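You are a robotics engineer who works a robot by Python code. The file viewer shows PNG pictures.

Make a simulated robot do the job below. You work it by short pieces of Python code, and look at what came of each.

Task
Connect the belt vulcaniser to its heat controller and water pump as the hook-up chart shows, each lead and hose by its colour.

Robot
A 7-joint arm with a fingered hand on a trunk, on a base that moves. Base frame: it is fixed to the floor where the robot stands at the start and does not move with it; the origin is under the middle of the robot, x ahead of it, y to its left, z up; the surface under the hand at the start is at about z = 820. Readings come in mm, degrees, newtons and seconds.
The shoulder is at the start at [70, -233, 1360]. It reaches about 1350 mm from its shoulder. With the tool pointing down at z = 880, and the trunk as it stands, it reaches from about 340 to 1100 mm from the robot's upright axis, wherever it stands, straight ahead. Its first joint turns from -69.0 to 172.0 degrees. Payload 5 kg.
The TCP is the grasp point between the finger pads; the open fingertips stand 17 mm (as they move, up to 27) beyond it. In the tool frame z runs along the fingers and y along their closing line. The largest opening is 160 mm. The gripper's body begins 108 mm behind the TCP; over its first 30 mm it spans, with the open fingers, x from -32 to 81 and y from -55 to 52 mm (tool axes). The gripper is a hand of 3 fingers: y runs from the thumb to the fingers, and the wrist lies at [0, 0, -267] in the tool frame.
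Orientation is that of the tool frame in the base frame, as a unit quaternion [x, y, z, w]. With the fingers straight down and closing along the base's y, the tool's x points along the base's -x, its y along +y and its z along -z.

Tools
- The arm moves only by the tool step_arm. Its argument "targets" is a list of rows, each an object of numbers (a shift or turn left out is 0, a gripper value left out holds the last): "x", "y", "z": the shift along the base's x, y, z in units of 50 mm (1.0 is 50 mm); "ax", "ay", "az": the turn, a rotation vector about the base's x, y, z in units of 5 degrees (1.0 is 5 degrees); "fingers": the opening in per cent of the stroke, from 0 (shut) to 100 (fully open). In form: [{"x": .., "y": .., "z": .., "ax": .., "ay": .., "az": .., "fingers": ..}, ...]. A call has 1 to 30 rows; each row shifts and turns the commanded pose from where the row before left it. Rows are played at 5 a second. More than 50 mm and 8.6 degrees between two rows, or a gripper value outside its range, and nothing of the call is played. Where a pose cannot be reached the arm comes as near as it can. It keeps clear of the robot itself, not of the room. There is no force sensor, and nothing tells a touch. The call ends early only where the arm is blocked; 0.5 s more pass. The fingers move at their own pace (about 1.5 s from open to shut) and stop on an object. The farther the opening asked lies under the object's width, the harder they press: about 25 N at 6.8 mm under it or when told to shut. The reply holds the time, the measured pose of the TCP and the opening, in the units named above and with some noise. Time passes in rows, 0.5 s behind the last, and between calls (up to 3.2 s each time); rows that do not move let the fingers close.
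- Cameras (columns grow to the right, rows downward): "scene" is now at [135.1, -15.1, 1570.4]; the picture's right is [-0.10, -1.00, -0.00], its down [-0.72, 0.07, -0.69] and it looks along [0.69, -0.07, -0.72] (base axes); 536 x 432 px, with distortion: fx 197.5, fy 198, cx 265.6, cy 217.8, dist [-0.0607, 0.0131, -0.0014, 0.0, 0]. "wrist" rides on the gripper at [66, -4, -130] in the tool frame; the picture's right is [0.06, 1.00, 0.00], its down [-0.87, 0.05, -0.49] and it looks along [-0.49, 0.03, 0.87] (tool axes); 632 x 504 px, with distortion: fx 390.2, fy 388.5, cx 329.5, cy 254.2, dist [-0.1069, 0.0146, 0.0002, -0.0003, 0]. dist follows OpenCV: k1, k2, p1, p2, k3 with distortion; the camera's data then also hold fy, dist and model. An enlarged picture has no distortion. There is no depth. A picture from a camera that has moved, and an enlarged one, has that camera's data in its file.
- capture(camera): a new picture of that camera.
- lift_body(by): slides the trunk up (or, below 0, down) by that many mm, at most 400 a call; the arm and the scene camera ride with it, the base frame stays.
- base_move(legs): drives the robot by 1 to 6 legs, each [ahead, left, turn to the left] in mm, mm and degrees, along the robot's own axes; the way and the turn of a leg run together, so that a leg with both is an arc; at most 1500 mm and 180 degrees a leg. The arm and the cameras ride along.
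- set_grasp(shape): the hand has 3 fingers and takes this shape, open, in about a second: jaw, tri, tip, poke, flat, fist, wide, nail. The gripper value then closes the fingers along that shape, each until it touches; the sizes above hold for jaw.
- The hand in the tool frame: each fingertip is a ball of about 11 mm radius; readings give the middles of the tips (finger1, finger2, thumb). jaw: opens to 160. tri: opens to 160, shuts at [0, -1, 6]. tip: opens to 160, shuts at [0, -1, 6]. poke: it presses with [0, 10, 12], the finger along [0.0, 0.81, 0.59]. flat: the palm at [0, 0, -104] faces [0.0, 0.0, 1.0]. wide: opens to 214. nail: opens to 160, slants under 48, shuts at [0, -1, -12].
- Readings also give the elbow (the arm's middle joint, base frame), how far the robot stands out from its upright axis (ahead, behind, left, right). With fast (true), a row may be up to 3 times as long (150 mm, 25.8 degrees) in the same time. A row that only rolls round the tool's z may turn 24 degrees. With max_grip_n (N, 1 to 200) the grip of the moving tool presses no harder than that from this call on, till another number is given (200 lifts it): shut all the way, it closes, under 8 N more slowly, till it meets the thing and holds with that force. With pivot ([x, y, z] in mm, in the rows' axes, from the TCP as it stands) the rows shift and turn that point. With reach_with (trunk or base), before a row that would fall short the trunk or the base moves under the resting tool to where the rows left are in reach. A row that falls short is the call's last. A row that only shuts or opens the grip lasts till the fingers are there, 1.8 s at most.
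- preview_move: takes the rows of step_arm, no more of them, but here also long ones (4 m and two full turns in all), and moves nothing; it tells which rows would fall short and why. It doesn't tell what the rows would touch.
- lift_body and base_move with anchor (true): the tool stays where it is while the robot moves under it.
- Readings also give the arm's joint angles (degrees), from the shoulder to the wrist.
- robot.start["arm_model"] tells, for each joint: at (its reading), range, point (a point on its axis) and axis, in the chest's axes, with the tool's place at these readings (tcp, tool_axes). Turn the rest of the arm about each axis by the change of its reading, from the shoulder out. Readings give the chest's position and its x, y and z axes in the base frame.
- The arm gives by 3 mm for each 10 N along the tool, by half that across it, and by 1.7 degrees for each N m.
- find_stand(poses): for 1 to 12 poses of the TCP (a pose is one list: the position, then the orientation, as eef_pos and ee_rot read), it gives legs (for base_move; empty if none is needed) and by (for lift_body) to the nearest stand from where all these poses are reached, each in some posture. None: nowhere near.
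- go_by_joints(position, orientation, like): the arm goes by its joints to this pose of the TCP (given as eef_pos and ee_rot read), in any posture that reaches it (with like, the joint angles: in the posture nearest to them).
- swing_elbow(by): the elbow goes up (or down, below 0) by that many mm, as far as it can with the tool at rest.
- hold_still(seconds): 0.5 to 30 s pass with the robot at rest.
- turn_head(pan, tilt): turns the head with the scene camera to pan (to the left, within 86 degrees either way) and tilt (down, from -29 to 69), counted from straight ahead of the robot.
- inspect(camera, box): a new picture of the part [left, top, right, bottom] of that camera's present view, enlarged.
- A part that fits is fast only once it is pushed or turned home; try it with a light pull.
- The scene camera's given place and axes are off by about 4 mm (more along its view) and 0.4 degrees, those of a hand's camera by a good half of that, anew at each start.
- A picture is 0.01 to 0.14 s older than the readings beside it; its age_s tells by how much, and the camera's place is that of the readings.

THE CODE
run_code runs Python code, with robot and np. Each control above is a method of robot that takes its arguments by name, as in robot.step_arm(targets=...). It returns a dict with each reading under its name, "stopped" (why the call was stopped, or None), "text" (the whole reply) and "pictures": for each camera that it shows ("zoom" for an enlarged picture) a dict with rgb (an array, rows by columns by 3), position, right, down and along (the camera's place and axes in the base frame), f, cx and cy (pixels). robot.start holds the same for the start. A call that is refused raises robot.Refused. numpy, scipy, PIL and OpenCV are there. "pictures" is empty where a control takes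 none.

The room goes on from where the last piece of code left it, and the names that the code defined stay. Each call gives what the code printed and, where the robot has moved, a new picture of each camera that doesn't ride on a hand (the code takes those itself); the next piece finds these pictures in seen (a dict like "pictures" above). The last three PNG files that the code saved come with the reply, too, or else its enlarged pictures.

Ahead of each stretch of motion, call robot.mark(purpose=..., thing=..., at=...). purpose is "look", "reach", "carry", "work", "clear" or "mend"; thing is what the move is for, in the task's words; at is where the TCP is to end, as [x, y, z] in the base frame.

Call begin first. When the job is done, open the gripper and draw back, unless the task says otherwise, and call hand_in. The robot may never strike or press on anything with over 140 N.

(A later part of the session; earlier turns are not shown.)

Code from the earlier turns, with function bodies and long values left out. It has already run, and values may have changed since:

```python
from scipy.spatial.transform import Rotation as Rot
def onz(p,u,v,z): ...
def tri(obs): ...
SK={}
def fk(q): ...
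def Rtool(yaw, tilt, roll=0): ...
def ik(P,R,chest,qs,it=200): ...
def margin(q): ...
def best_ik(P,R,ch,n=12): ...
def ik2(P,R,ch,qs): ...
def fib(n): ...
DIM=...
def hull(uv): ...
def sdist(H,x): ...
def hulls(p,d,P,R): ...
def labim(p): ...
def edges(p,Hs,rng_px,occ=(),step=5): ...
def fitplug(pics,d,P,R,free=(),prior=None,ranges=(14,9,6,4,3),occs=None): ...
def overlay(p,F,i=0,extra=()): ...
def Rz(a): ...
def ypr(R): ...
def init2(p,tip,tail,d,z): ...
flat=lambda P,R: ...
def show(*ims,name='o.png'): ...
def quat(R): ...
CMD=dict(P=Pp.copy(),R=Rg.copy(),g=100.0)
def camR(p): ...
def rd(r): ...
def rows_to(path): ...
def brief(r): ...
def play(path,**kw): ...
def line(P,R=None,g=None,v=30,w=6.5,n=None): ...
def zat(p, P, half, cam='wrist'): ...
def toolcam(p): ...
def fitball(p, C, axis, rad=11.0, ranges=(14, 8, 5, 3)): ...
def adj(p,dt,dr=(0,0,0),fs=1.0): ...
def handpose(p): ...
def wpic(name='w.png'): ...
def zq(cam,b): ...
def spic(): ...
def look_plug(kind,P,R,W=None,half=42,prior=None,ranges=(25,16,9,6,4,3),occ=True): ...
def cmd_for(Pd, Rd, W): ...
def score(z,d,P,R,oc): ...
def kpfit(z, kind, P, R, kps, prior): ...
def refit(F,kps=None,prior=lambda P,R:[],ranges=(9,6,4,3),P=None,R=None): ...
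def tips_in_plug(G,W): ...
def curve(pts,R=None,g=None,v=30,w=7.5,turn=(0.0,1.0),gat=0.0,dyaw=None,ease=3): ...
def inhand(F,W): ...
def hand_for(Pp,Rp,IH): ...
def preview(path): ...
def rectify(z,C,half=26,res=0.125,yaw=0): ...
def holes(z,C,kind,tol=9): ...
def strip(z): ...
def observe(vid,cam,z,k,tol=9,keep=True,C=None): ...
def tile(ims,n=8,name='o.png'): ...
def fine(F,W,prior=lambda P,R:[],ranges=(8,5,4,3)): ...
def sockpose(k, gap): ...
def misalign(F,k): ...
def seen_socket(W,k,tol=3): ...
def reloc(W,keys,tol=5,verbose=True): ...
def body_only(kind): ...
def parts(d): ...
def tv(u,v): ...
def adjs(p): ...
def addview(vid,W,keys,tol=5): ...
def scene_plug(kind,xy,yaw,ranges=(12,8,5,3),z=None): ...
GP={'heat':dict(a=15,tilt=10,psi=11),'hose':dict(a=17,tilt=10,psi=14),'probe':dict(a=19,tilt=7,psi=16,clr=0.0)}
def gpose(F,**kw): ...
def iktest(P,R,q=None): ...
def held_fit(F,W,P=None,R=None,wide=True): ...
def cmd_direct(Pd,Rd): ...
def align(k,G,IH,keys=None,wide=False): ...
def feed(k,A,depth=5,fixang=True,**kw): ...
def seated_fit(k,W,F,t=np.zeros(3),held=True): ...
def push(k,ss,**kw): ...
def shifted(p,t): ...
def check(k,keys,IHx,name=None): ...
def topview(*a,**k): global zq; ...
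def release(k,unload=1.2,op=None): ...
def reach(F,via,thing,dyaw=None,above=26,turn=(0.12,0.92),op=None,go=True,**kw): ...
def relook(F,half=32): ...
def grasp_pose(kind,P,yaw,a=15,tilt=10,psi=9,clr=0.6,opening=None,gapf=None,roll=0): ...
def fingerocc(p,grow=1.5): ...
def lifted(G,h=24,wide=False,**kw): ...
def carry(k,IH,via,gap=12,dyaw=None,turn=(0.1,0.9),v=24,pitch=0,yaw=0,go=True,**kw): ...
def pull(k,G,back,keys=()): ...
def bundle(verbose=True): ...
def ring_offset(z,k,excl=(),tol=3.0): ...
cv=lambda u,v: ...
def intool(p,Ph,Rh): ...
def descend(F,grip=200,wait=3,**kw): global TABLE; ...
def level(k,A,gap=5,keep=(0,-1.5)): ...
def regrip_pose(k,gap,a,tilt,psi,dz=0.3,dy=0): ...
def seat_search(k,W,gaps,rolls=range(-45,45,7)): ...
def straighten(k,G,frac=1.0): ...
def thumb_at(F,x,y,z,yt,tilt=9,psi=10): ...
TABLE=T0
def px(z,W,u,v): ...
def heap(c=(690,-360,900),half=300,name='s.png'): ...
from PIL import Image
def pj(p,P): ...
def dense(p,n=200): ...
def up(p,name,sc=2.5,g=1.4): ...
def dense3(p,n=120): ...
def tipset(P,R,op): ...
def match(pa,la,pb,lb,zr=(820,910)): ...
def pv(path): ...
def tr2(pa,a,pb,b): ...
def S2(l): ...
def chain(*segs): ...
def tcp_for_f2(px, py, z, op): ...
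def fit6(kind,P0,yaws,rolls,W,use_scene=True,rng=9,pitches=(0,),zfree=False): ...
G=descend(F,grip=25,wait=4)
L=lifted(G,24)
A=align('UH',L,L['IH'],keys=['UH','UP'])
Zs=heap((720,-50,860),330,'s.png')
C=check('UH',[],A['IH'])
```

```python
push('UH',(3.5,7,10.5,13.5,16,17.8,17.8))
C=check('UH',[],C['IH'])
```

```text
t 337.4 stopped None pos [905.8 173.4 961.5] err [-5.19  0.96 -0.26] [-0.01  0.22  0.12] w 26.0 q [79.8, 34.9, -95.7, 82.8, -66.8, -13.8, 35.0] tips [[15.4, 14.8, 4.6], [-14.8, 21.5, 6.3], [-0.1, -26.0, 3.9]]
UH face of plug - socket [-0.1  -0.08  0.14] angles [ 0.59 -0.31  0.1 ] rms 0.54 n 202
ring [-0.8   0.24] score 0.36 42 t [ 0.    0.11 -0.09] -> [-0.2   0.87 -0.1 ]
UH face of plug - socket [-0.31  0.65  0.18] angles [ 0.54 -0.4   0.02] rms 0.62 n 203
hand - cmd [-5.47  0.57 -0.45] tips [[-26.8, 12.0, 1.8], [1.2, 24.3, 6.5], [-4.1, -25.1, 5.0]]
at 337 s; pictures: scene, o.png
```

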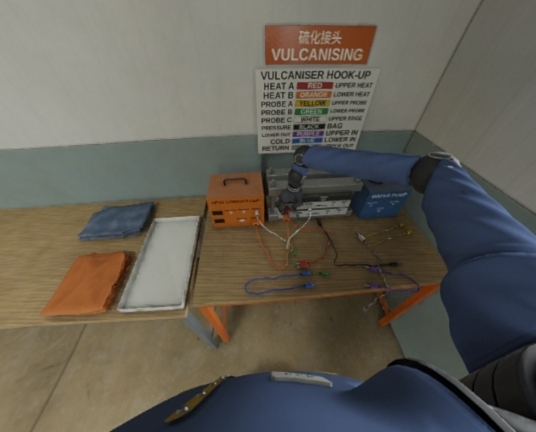

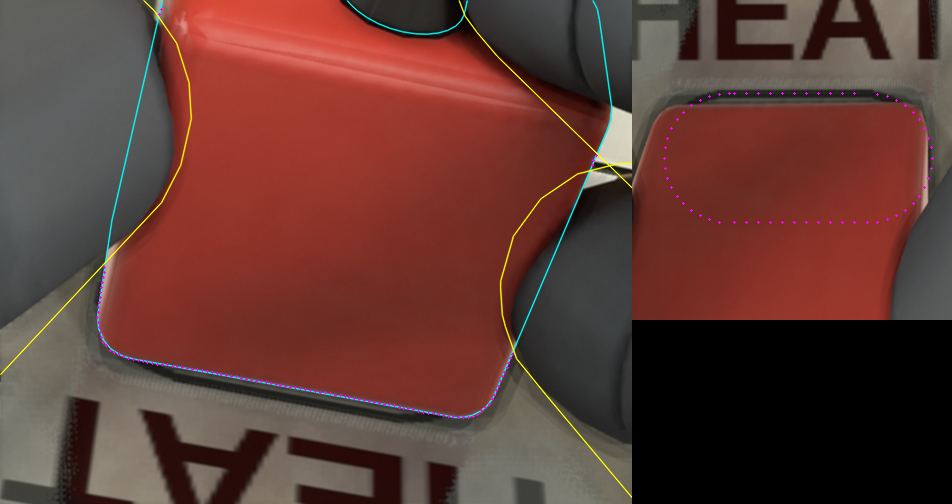

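```python
C=pull('UH',C,6.8)
Zs=heap((760,40,860),170,'s.png'); up(Zs,'s.png',2.2)
P0=np.ravel(onz(Zs,0,0,829))
S=spic()
F=scene_plug('heat',(640,135),95)
Image.fromarray(F['im']).save('f.png')
```

```text
t 338.1 stopped None pos [905.6 172.1 961.8] err [ 1.4  -0.47  0.04] [-0.08 -0.14 -0.  ] w 26.0 q [79.8, 35.3, -95.5, 83.8, -66.7, -14.5, 35.6] tips [[15.4, 14.8, 4.6], [-14.8, 21.5, 6.3], [-0.1, -26.0, 3.9]]
UH face of plug - socket [-0.32  0.1   0.13] angles [ 0.64 -0.1   0.11] rms 0.6 n 204
ring [-0.8  -0.08] score 0.37 39 t [-0.   -0.22 -0.32] -> [-0.09  0.56 -0.13]
UH face of plug - socket [-0.41  0.87  0.25] angles [ 0.61 -0.03  0.07] rms 0.71 n 204
hand - cmd [ 0.6   0.93 -0.1 ] tips [[-27.4, 12.2, 1.7], [0.6, 24.5, 6.7], [-4.8, -25.0, 5.2]]
scene heat [641.78 125.34 828.8 ] 95.1 rms 0.44
at 338 s; pictures: scene, o.png, s.png, f.png
```

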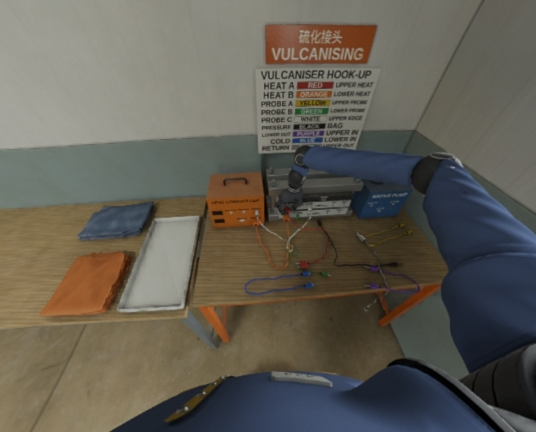

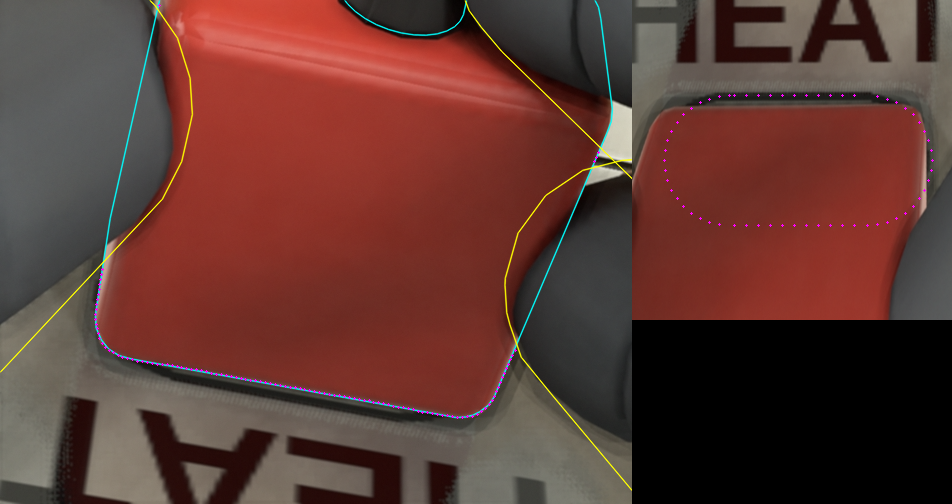

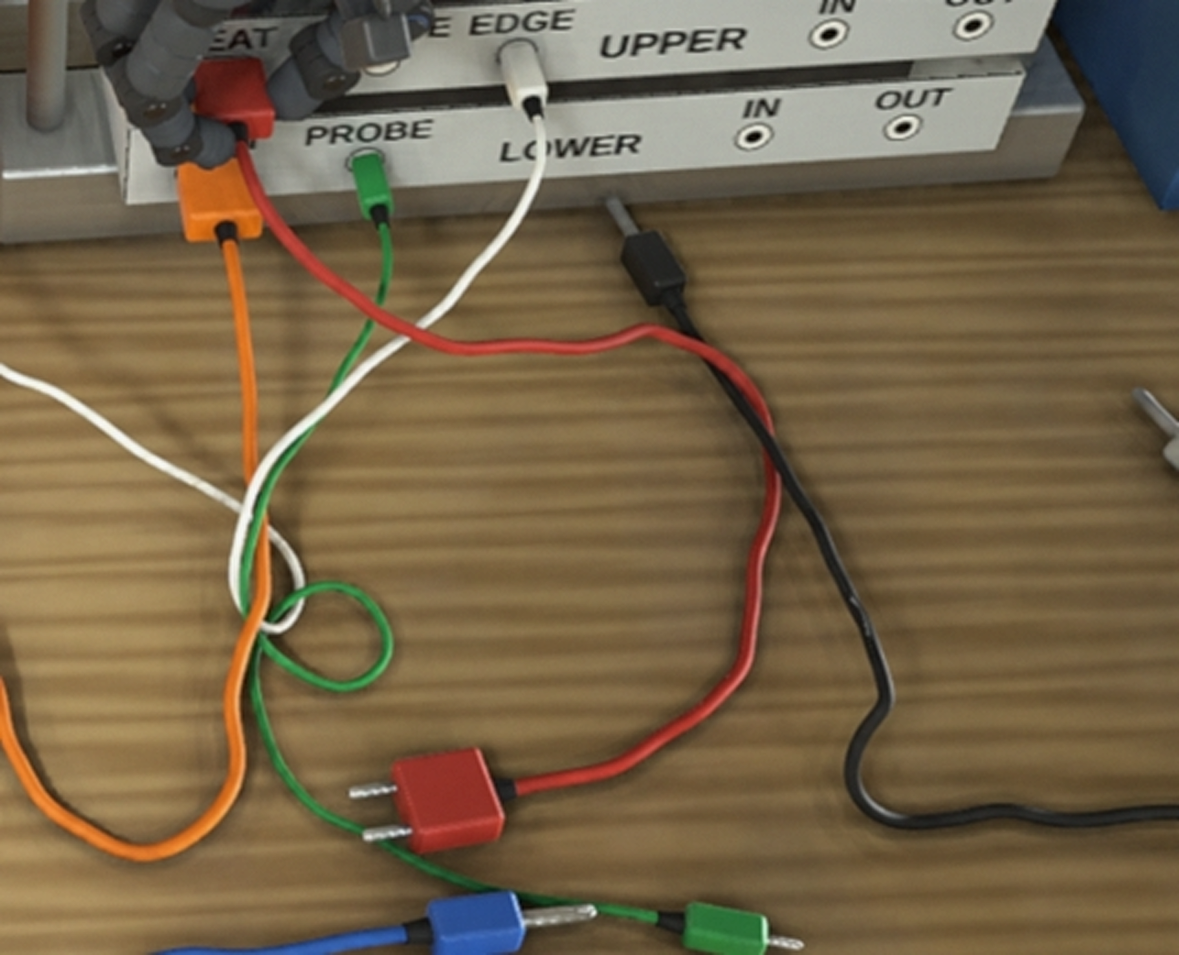

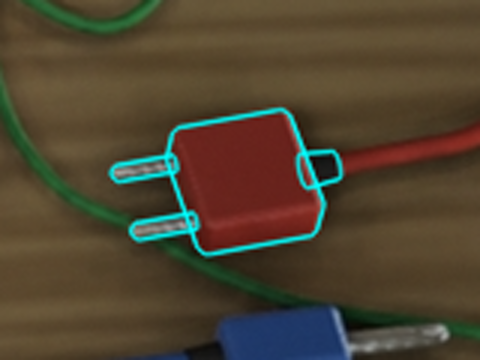

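```python
GP['hose']=dict(a=14.5,tilt=5,psi=8,clr=0.6)
Zs=heap((780,-220,830),75,'s.png'); up(Zs,'s.png',2.2)
Fg=scene_plug('hose',(795,-212),30,z=831)
Image.fromarray(Fg['im']).save('f.png')
```

```text
scene hose [ 790.08 -215.52  831.  ] 16.5 rms 0.36
at 338 s; pictures: s.png, f.png
```

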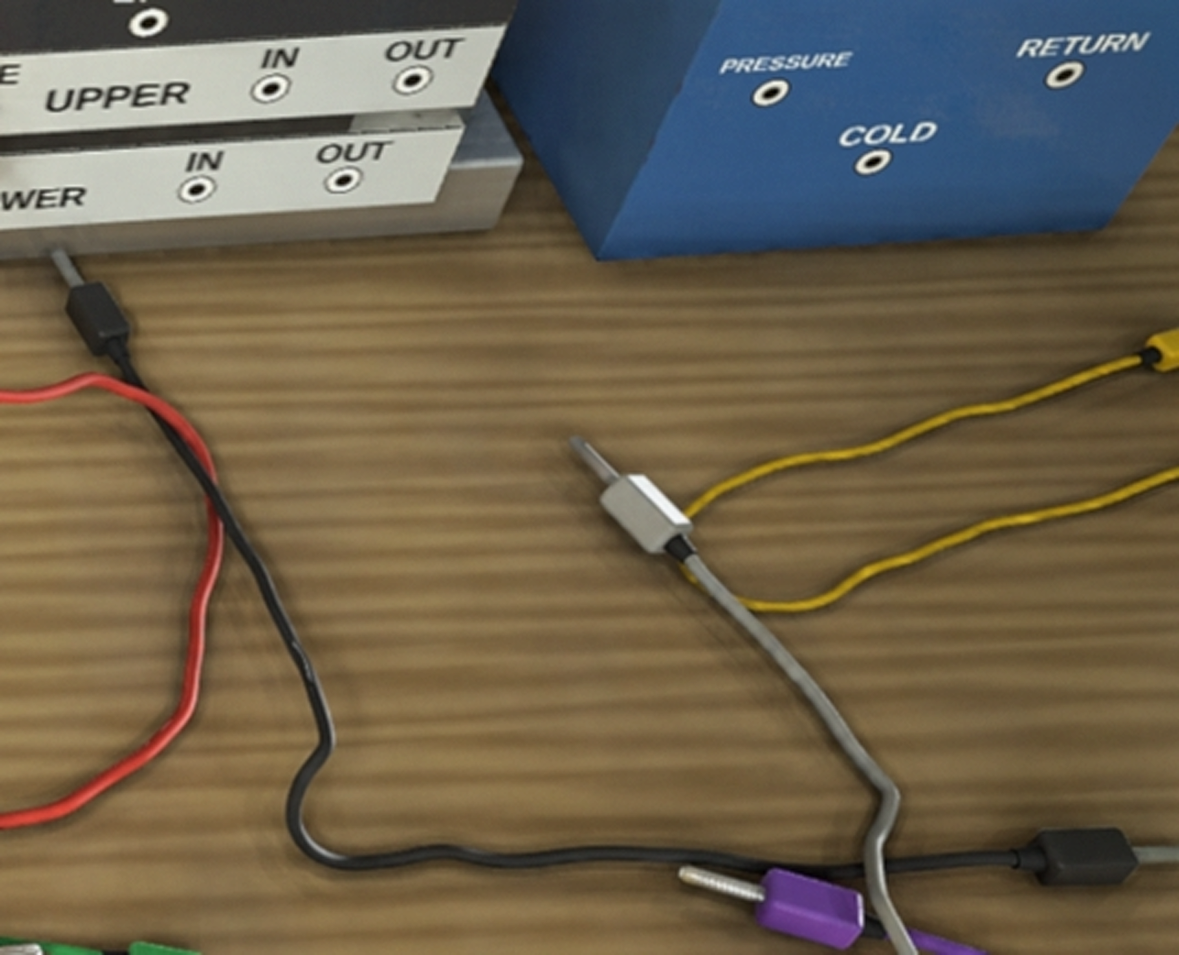

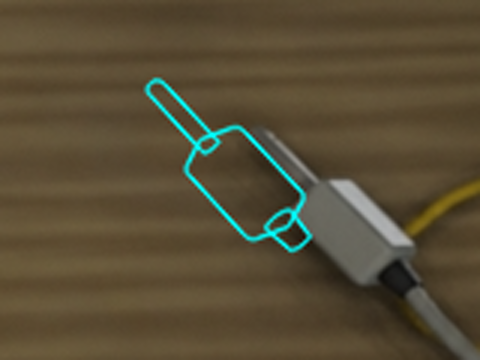

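```python
def spx(kind,Z,c,tip,sc=2.2,z=None):
    zz=TABLE+DIM[kind]['H']/2 if z is None else z
    Za=adjs(Z); a=np.ravel(onz(Za,c[0]/sc,c[1]/sc,zz)); b=np.ravel(onz(Za,tip[0]/sc,tip[1]/sc,zz)); yw=np.degrees(np.arctan2(b[1]-a[1],b[0]-a[0])); print('guess',a,round(yw))
    F=scene_plug(kind,a[:2],yw,z=z); Image.fromarray(F['im']).save('f.png'); return F
Fg=spx('hose',Zs,(646,515),(573,440),z=832)
```

```text
guess [ 776.08 -241.6   832.  ] 17
scene hose [ 766.77 -241.22  832.  ] 16.5 rms 0.5
at 338 s; pictures: f.png
```

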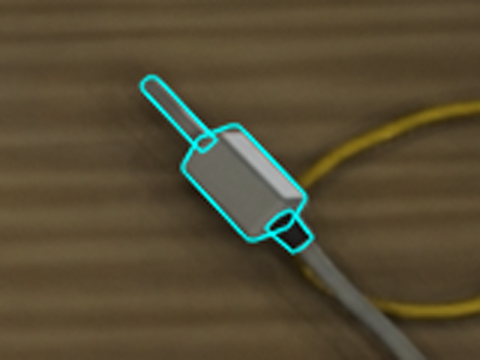

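```python
release('UH',unload=1.0)
P=CMD['P'].copy()
Pg,Rg=gpose(Fg)
path=curve([P+[-8,0,22],P+[-45,-25,62],np.array([790,-60,1000.]),Pg+[0,15,70],Pg+[0,0,30]],Rg,g=19,gat=0.3,turn=(0.2,0.9),w=8,ease=2.5)
if pv(path):
    robot.mark(purpose='mend',thing='grey hose: draw it back onto the bench',at=[float(x) for x in Pg])
    r=play(path)
    W=wpic()
    F=fit6('hose',Fg['P'],(10,16,22),(-30,-15,0,15,30,45),W,use_scene=False,pitches=(0,6))
```

```text
t 339.1 stopped None pos [905.6 172.4 962.2] err [ 0.4  -0.15  0.44] [-0.09 -0.15  0.11] w 43.7 q [79.8, 35.3, -95.5, 83.8, -66.6, -14.5, 35.4] tips [[15.5, 31.2, 5.9], [-14.7, 32.0, 6.1], [0.6, -33.7, 4.4]]
every row is in reach
t 343.8 stopped None pos [ 756.9 -244.2  867.5] err [-0.2   0.69 -0.58] [ 0.03 -0.27 -0.03] w 30.4 q [75.2, 62.6, -102.1, 79.4, -58.6, -1.9, -7.7] tips [[15.1, 24.3, 6.0], [-15.5, 26.7, 6.0], [-0.3, -26.8, 5.1]]
fit6 [ 767.43 -243.13  833.52] [18.35  1.   26.53] rms 0.63 score 8.5
at 344 s; pictures: scene, w.png, o.png
```

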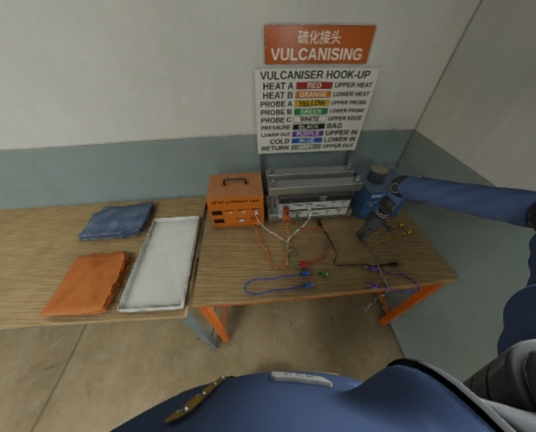

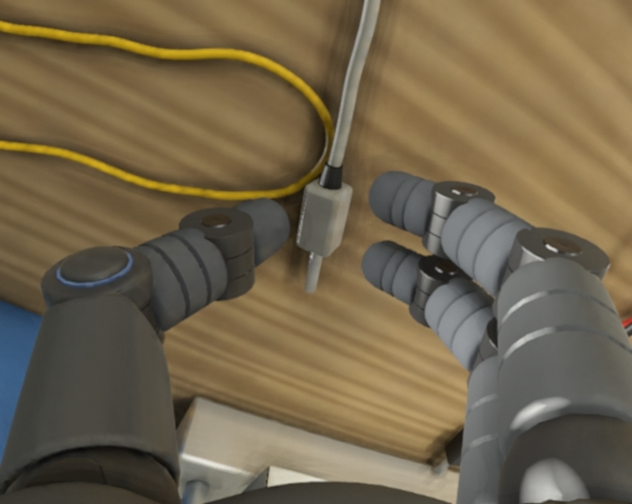

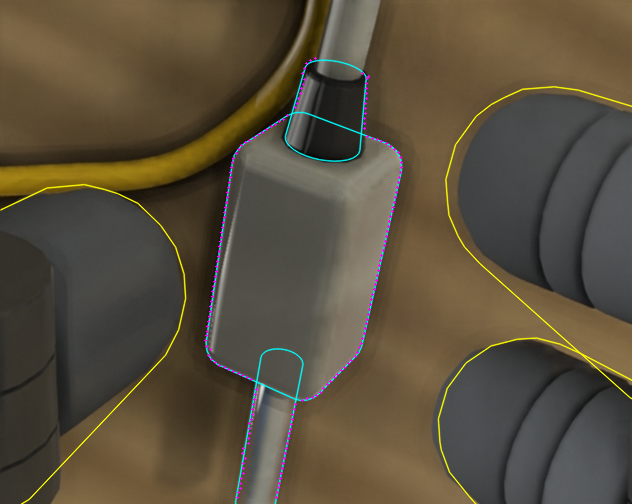

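```python
Rp=Rz(ypr(F['R'])[0])
Y=np.array([np.ravel(onz(W,u,v,823)) for u,v in [(150,186),(200,194),(250,196),(280,194),(300,185),(318,168),(328,140)]])
print(np.round((Y-F['P'])@Rp,1))
Ph,Rh=handpose(W)
for a in (14.5,11,8):
    Pg,Rg=gpose(F,a=a); print(a,np.round(np.array([(Pg+Rg@t-F['P'])@Rp for t in ([15,26,6],[-15,26,6],[0,-26.8,5.2])]),1).tolist())
```

```text
[[  2.9 -85.4 -10.5]
 [  3.3 -60.8 -10.5]
 [  0.4 -36.4 -10.5]
 [ -3.1 -22.  -10.5]
 [ -9.4 -13.1 -10.5]
 [-19.4  -6.  -10.5]
 [-33.3  -3.7 -10.5]]
14.5 [[-28.2, 23.0, -2.7], [1.4, 27.1, -0.1], [-6.1, -27.2, -0.6]]
11 [[-24.7, 23.0, -2.7], [4.9, 27.1, -0.1], [-2.6, -27.2, -0.6]]
8 [[-21.7, 23.0, -2.7], [7.9, 27.1, -0.1], [0.4, -27.2, -0.6]]
at 344 s; pictures: none, as the robot has not moved
```

```python
G=descend(F,grip=20,wait=3,table=821.3,clr=4.2,a=13)
```

```text
descend by [  1.49  -0.89 -22.49] to [ 758.59 -245.79  845.59]
t 346.8 stopped None pos [ 758.4 -245.4  845. ] err [-0.19  0.39 -0.59] [ 0.27 -0.12  0.03] w 12.9 q [73.7, 61.4, -102.4, 77.3, -56.9, -1.2, -10.2] tips [[15.0, 18.3, 5.4], [-13.9, 16.9, 5.6], [-0.3, -15.8, 3.7]]
held [ 768.21 -238.39  824.57] [16.63 -2.07 14.23] rms 0.88 score 7.9 tips [[-28.9, 13.8, 10.3], [-0.2, 17.5, 10.8], [-8.2, -15.8, 20.1]]
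fine hose P [ 766.82 -239.47  826.84] ypr [17.21 -1.22 15.96] rms 1.08 n 233
tips [[-27.4, 14.2, 7.0], [1.3, 17.8, 7.9], [-7.0, -15.1, 18.1]] hand-cmd [-0.53 -0.63 -2.  ]
at 347 s; pictures: scene, w.png, o.png
```

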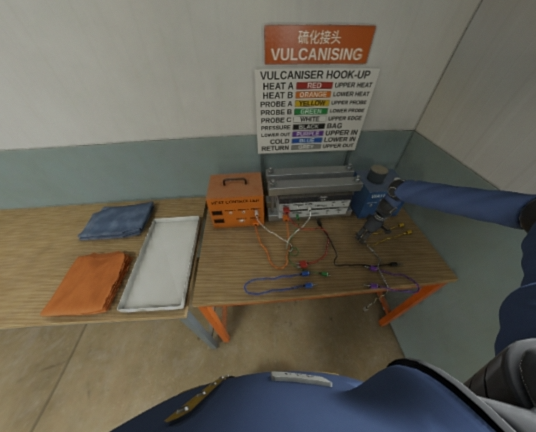

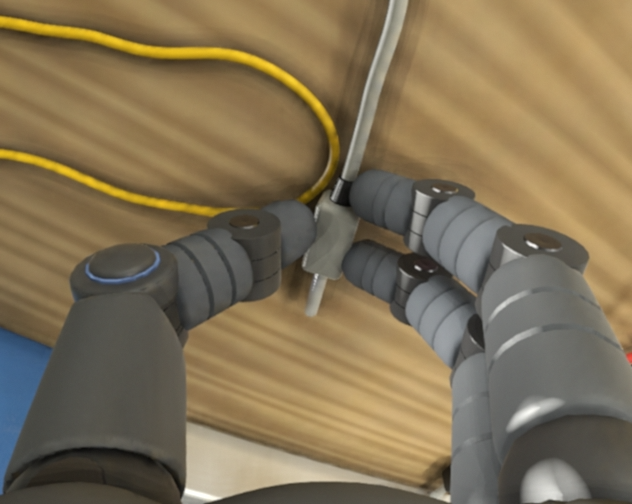

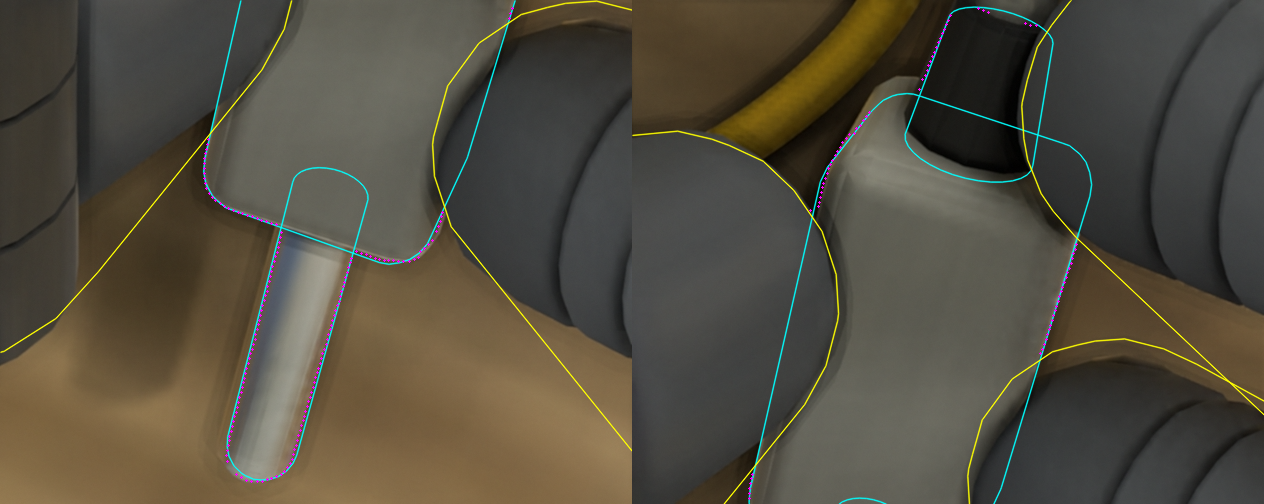

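```python
def hfit(kind,W,P0,R0,dzs=(-4,0,4),rolls=(-15,0,15),dys=(-4,-2,0,2,4),das=(-6,-3,0,3,6),pts=(0,)):
    d=DIM[kind]; z=zat(W,P0+R0@[8,0,0],44); oc=fingerocc(z,0.3); c=[]
    for dz in dzs:
      for rl in rolls:
       for pt in pts:
        for dy in dys:
          for dx in (-3,0,3):
            for da in das:
                P=P0+R0@[dx,dy,dz]; R=R0@Rot.from_euler('ZYX',[da,pt,rl],degrees=True).as_matrix(); c.append((score(z,d,P,R,oc),P,R))
    c.sort(key=lambda t:-t[0]); out=[]
    for sc,P,R in c[:6]:
        G=fitplug([z],d,P,R,prior=lambda P_,R_:np.r_[(P_-P)*.05],ranges=(10,6,4,3),occs=[oc]); out.append((G['rms']-0.002*G['n'],G))
    out.sort(key=lambda t:t[0]); G=out[0][1]; G.update(kind=kind,z=z); G=fine(G,W); G.update(W=W,IH=inhand(G,W))
    print('tips',tips_in_plug(G,W).round(1).tolist()); show(G['im']); return G
G=hfit('hose',G['W'],np.array([766,-239,831.]),Rz(17))
```

```text
fine hose P [ 767.06 -239.34  826.5 ] ypr [17.21 -1.32 16.22] rms 1.07 n 228
tips [[-27.6, 14.3, 7.3], [1.1, 17.9, 8.1], [-7.2, -15.0, 18.5]]
at 347 s; pictures: o.png
```

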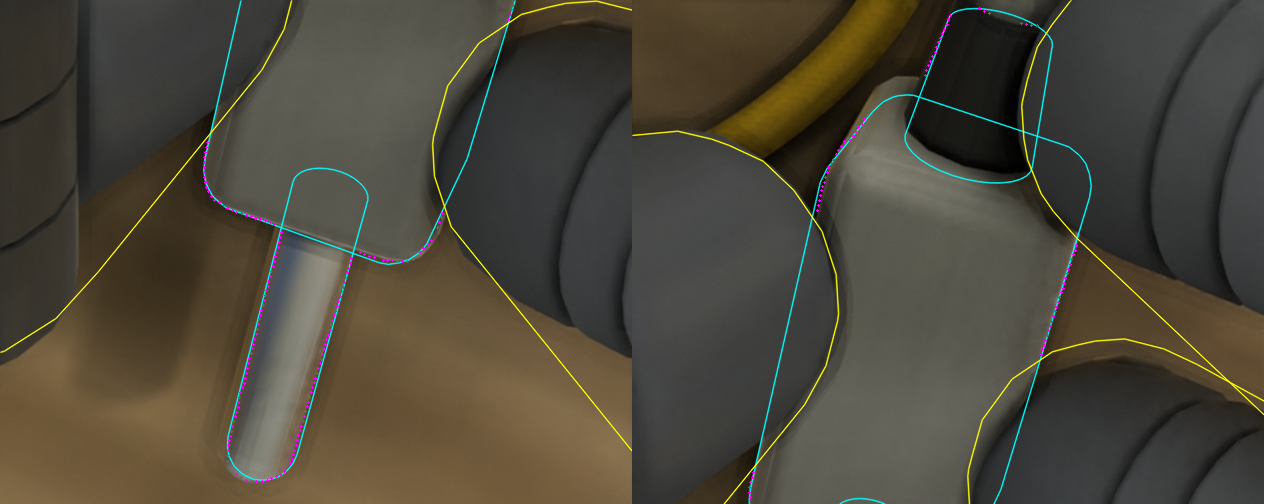

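```python
W=G['W']; z=zat(W,np.array([768,-240,831.]),30); up(z,'zw.png',1.6,1.5)
d=DIM['hose']; oc=fingerocc(z,0.3)
for rl in (10,20,28,36):
    for zz in (828,832):
        o=np.array(W['position']); P=o+(G['P']-o)*(zz-o[2])/(G['P'][2]-o[2])
        g=fitplug([z],d,P,Rot.from_euler('ZYX',[17,0,rl],degrees=True).as_matrix(),prior=lambda P_,R_:[],ranges=(14,10,6,4,3),occs=[oc]); print(rl,zz,g['P'],ypr(g['R']),round(g['rms'],2),g['n'])
```

```text
10 828 [ 763.67 -240.97  831.08] [16.42 -1.72 12.04] 0.72 127
10 832 [ 763.67 -240.97  831.07] [16.38 -1.85 12.04] 0.72 127
20 828 [ 763.68 -240.97  831.07] [16.43 -1.76 12.03] 0.73 127
20 832 [ 763.68 -240.97  831.07] [16.43 -1.77 12.04] 0.73 127
28 828 [ 764.05 -241.49  833.66] [20.09 16.2  12.76] 0.8 124
28 832 [ 763.68 -240.97  831.08] [16.44 -1.68 12.03] 0.73 127
36 828 [ 764.17 -241.37  833.3 ] [19.89 15.39 12.61] 0.8 122
36 832 [ 764.3  -241.36  833.38] [20.14 16.47 12.6 ] 0.79 124
at 347 s; pictures: zw.png
```

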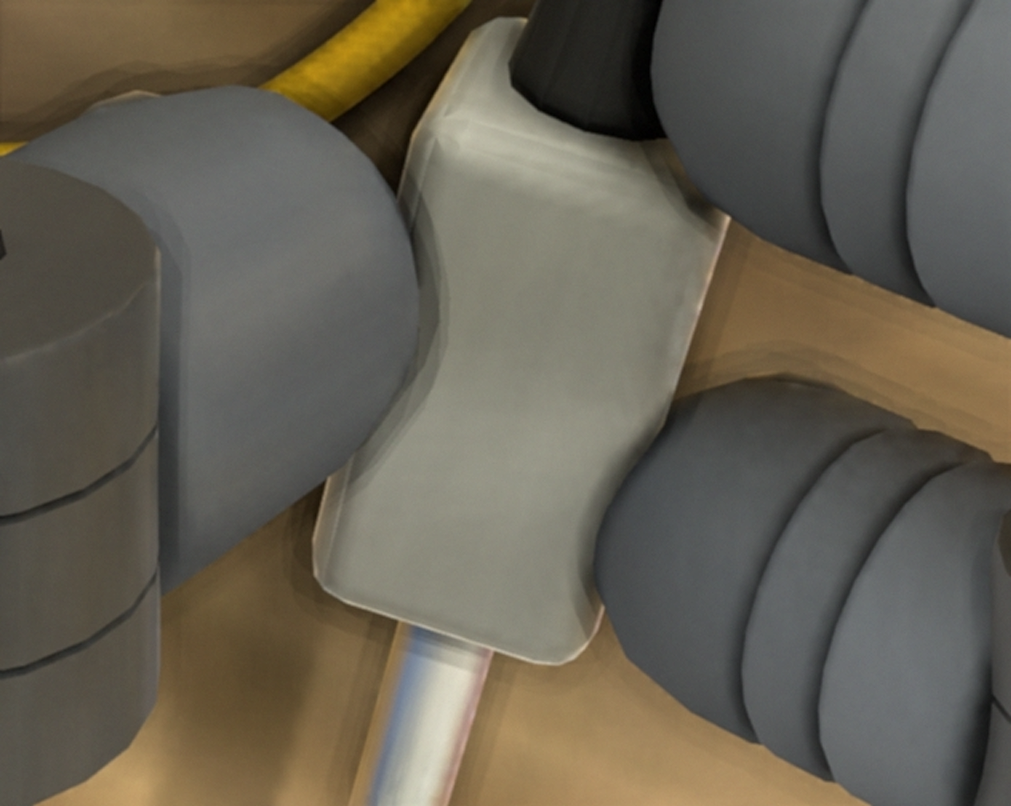

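```python
P0=CMD['P'].copy()
play([(P0+[2,0.5,5],CMD['R'],None),(P0+[6,2,12],CMD['R'],None),(P0+[12,4,20],CMD['R'],None)])
W=wpic(); Ph,Rh=handpose(W)
z=zat(W,Ph+Rh@G['IH'][0],30); up(z,'zw.png',1.6,1.5)
```

```text
t 348.3 stopped None pos [ 771.2 -241.9  864.8] err [ 0.61 -0.11 -0.79] [ 0.27 -0.12  0.03] w 12.9 q [75.0, 61.0, -101.7, 77.1, -59.0, -0.9, -10.1] tips [[15.0, 18.3, 5.4], [-13.9, 16.9, 5.6], [-0.3, -15.8, 3.7]]
at 349 s; pictures: scene, w.png, zw.png
```

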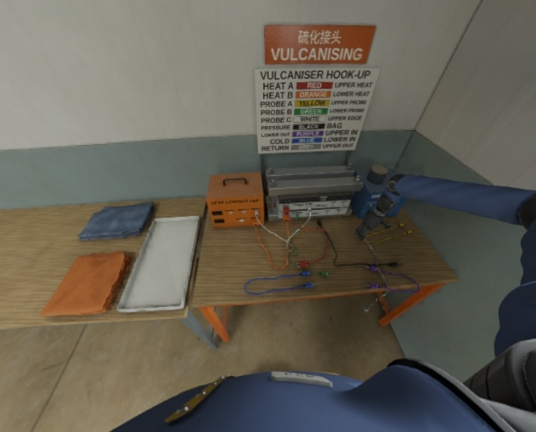

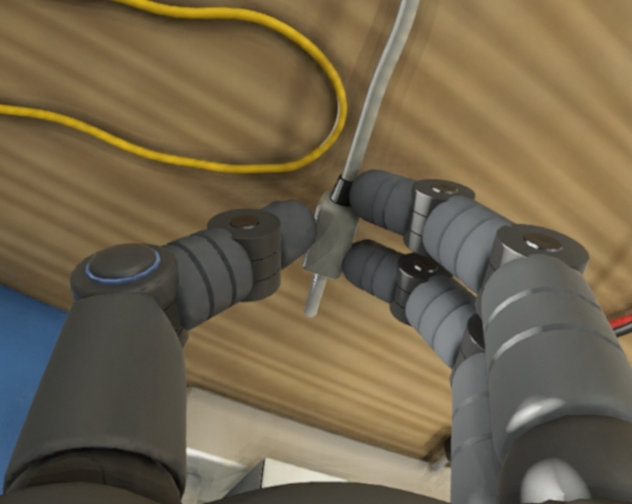

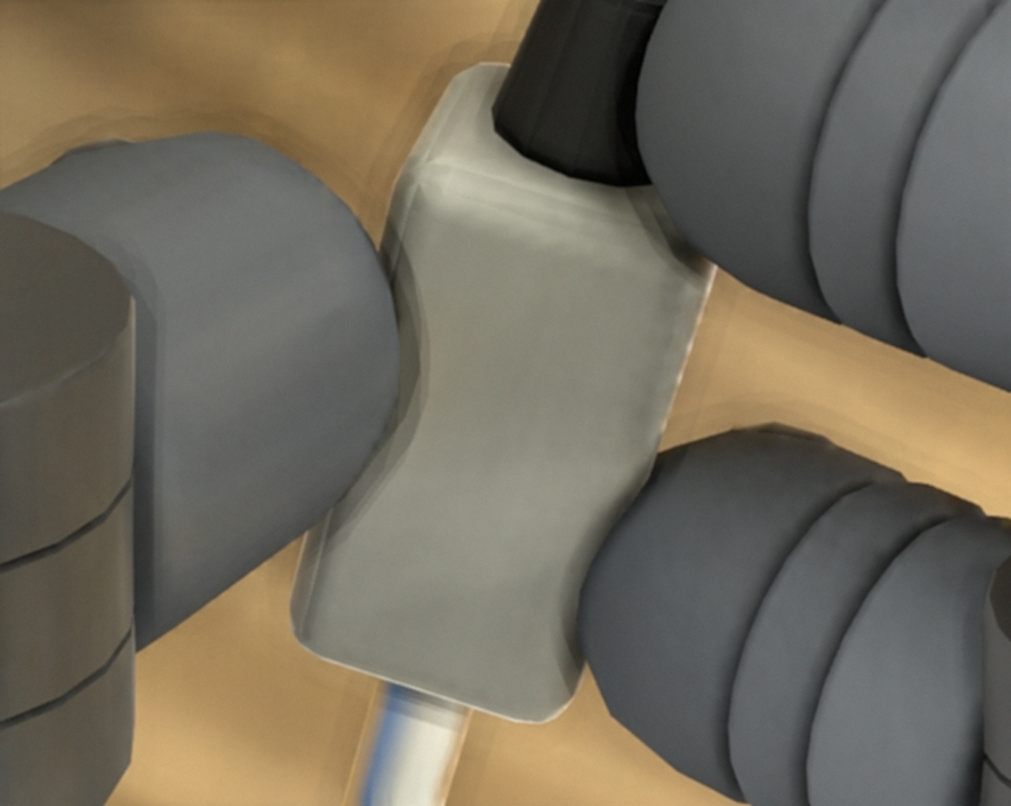

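```python
path=curve([np.array([822,-190,905.]),np.array([845,-90,985.])],Rtool(35,25,0),v=14,w=5)
if pv(path):
    robot.mark(purpose='mend',thing='grey hose: draw it back onto the bench',at=[845,-90,985])
    r=play(path)
    W=wpic()
    Zs=heap((600,-250,840),300,'s.png'); up(Zs,'s.png',2.2)
```

```text
every row is in reach
t 354.8 stopped None pos [847.2 -91.6 985.6] err [ 2.2 -1.6  0.6] [ 0.02  0.31 -0.05] w 11.7 q [77.9, 63.7, -95.1, 92.1, -49.4, -2.7, -9.0] tips [[15.0, 18.3, 5.4], [-13.9, 16.9, 5.6], [-0.3, -15.3, 4.2]]
at 355 s; pictures: scene, w.png, s.png
```

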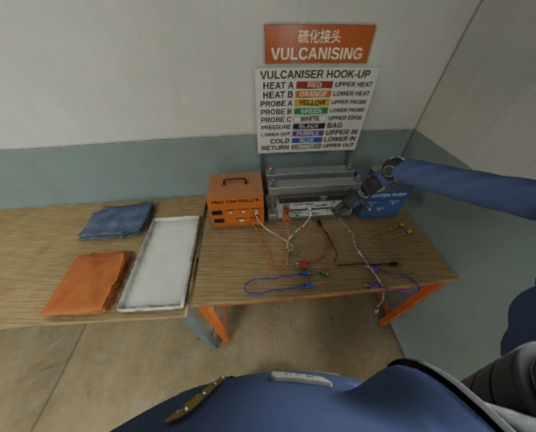

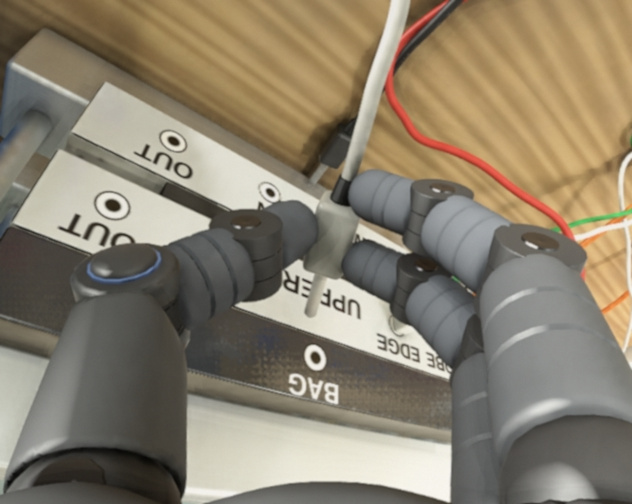

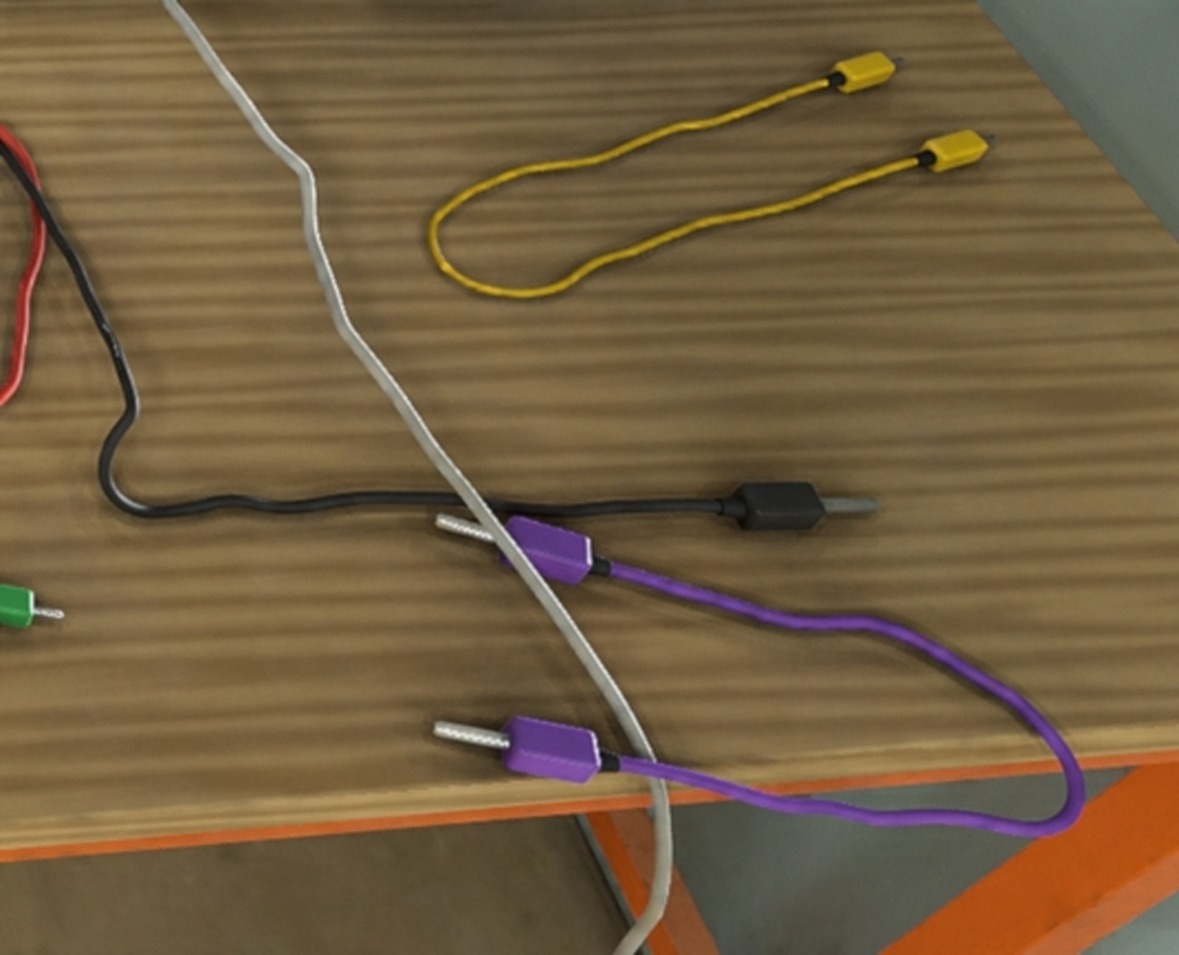

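```python
Z2=heap((460,-260,740),150,'s.png'); up(Z2,'s.png',2.2)
for z in (820,780,740,700,660,620):
    print(z,np.round(pj(Z2,np.array([455,-275,z]))*2.2))
```

```text
820 [733. 413.]
780 [683. 456.]
740 [637. 496.]
700 [593. 535.]
660 [551. 571.]
620 [512. 605.]
at 355 s; pictures: s.png
```

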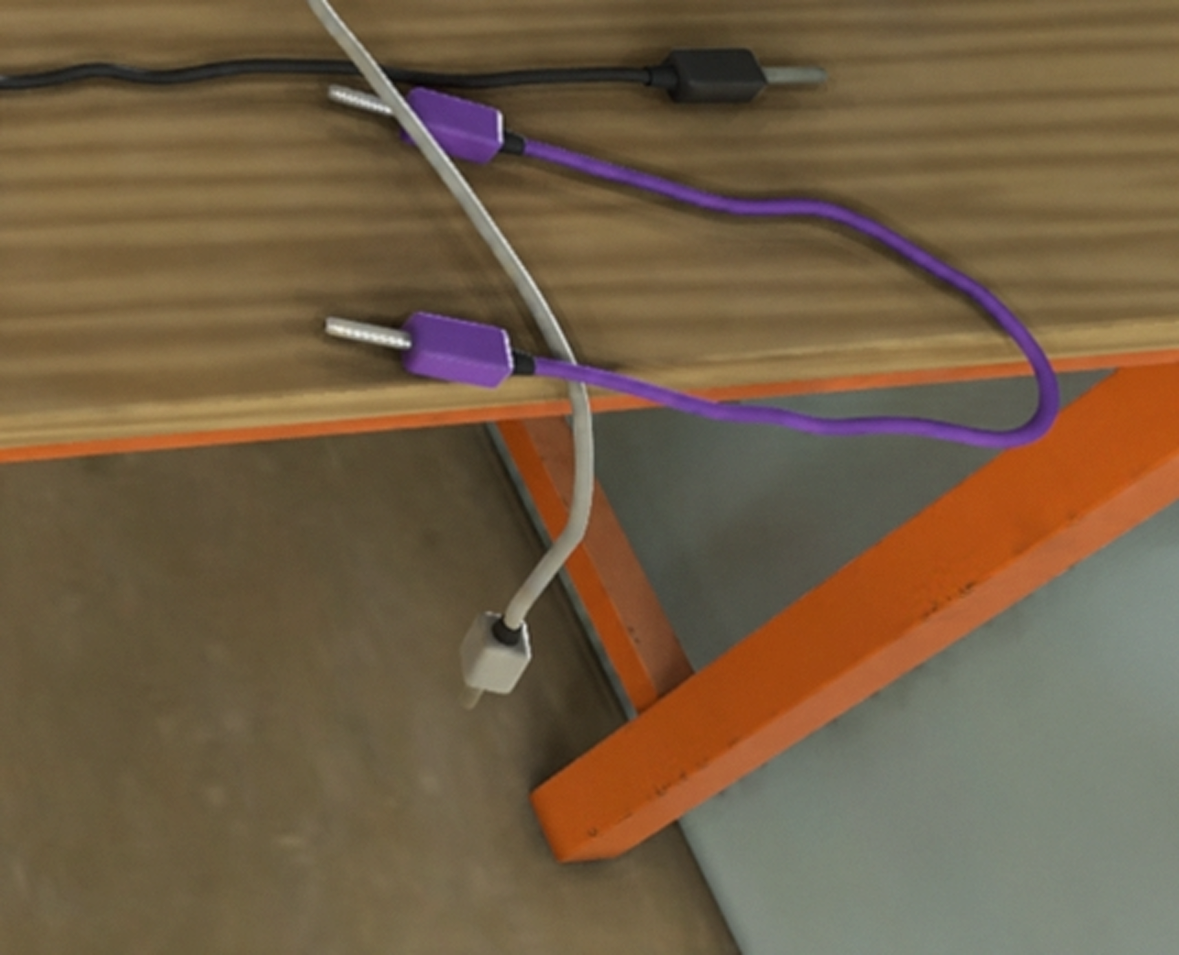

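```python
path=curve([np.array([840,40,1085.]),np.array([830,160,1150.])],Rtool(55,32,0),v=16,w=5)
if pv(path):
    robot.mark(purpose='mend',thing='grey hose: draw it back onto the bench',at=[830,160,1150])
    r=play(path)
    W=wpic()
    Zs=heap((600,-180,840),300,'s.png'); up(Zs,'s.png',2.2)
```

```text
every row is in reach
t 360.2 stopped None pos [ 831.4  160.9 1150.5] err [1.4 0.9 0.5] [ 0.29 -0.02 -0.17] w 11.8 q [86.6, 55.5, -90.4, 106.4, -55.4, -0.4, -5.0] tips [[14.7, 16.8, 4.6], [-13.9, 16.9, 5.6], [-0.3, -15.3, 4.2]]
at 361 s; pictures: scene, w.png, s.png
```

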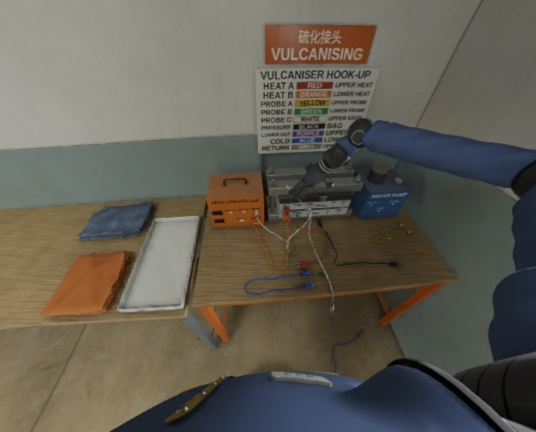

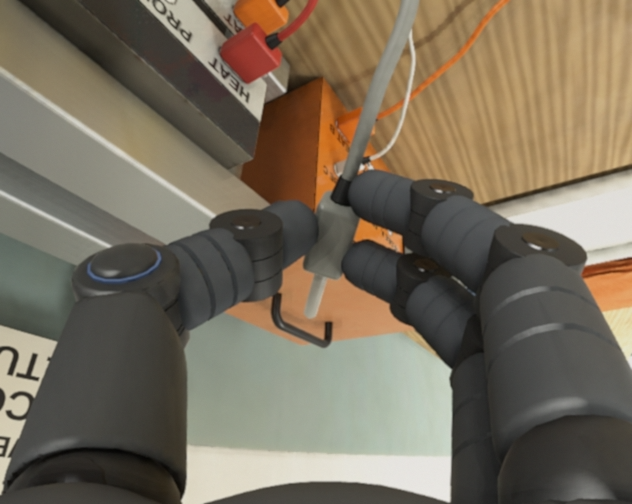

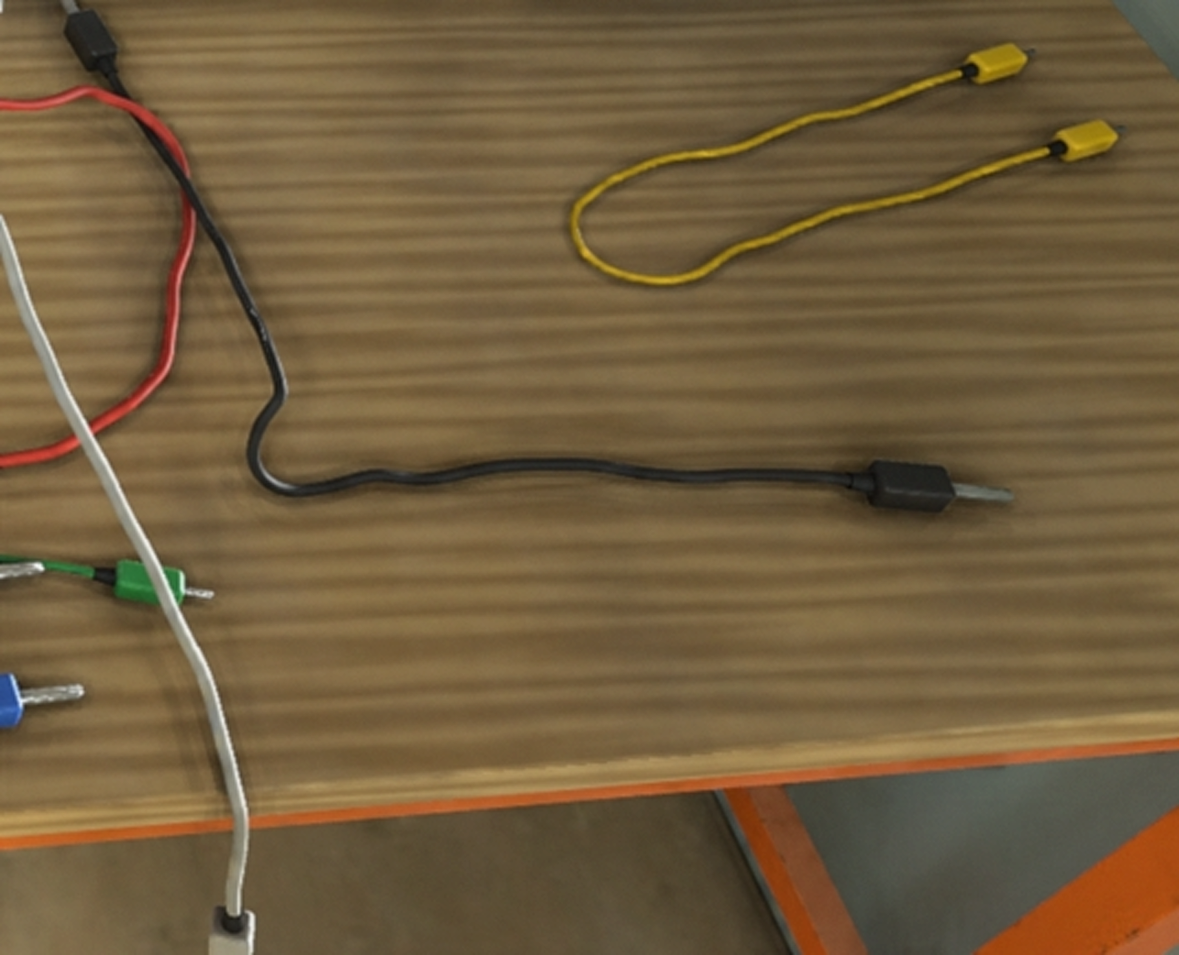

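```python
path=curve([np.array([872,60,1270.]),np.array([895,-40,1345.])],Rtool(10,45,0),v=18,w=6)
if pv(path):
    robot.mark(purpose='mend',thing='grey hose: draw it back onto the bench',at=[895,-40,1345])
    r=play(path)
    W=wpic()
    Zs=heap((600,-50,840),300,'s.png'); up(Zs,'s.png',2.2)
```

```text
every row is in reach
t 366.0 stopped None pos [ 896.6  -40.  1344.9] err [ 1.6 -0.  -0.1] [-0.02  0.05 -0.08] w 11.8 q [94.9, 66.5, -82.5, 109.0, -61.8, -18.0, 27.6] tips [[14.7, 16.8, 4.6], [-13.9, 16.9, 5.6], [-0.3, -15.3, 4.2]]
at 366 s; pictures: scene, w.png, s.png
```

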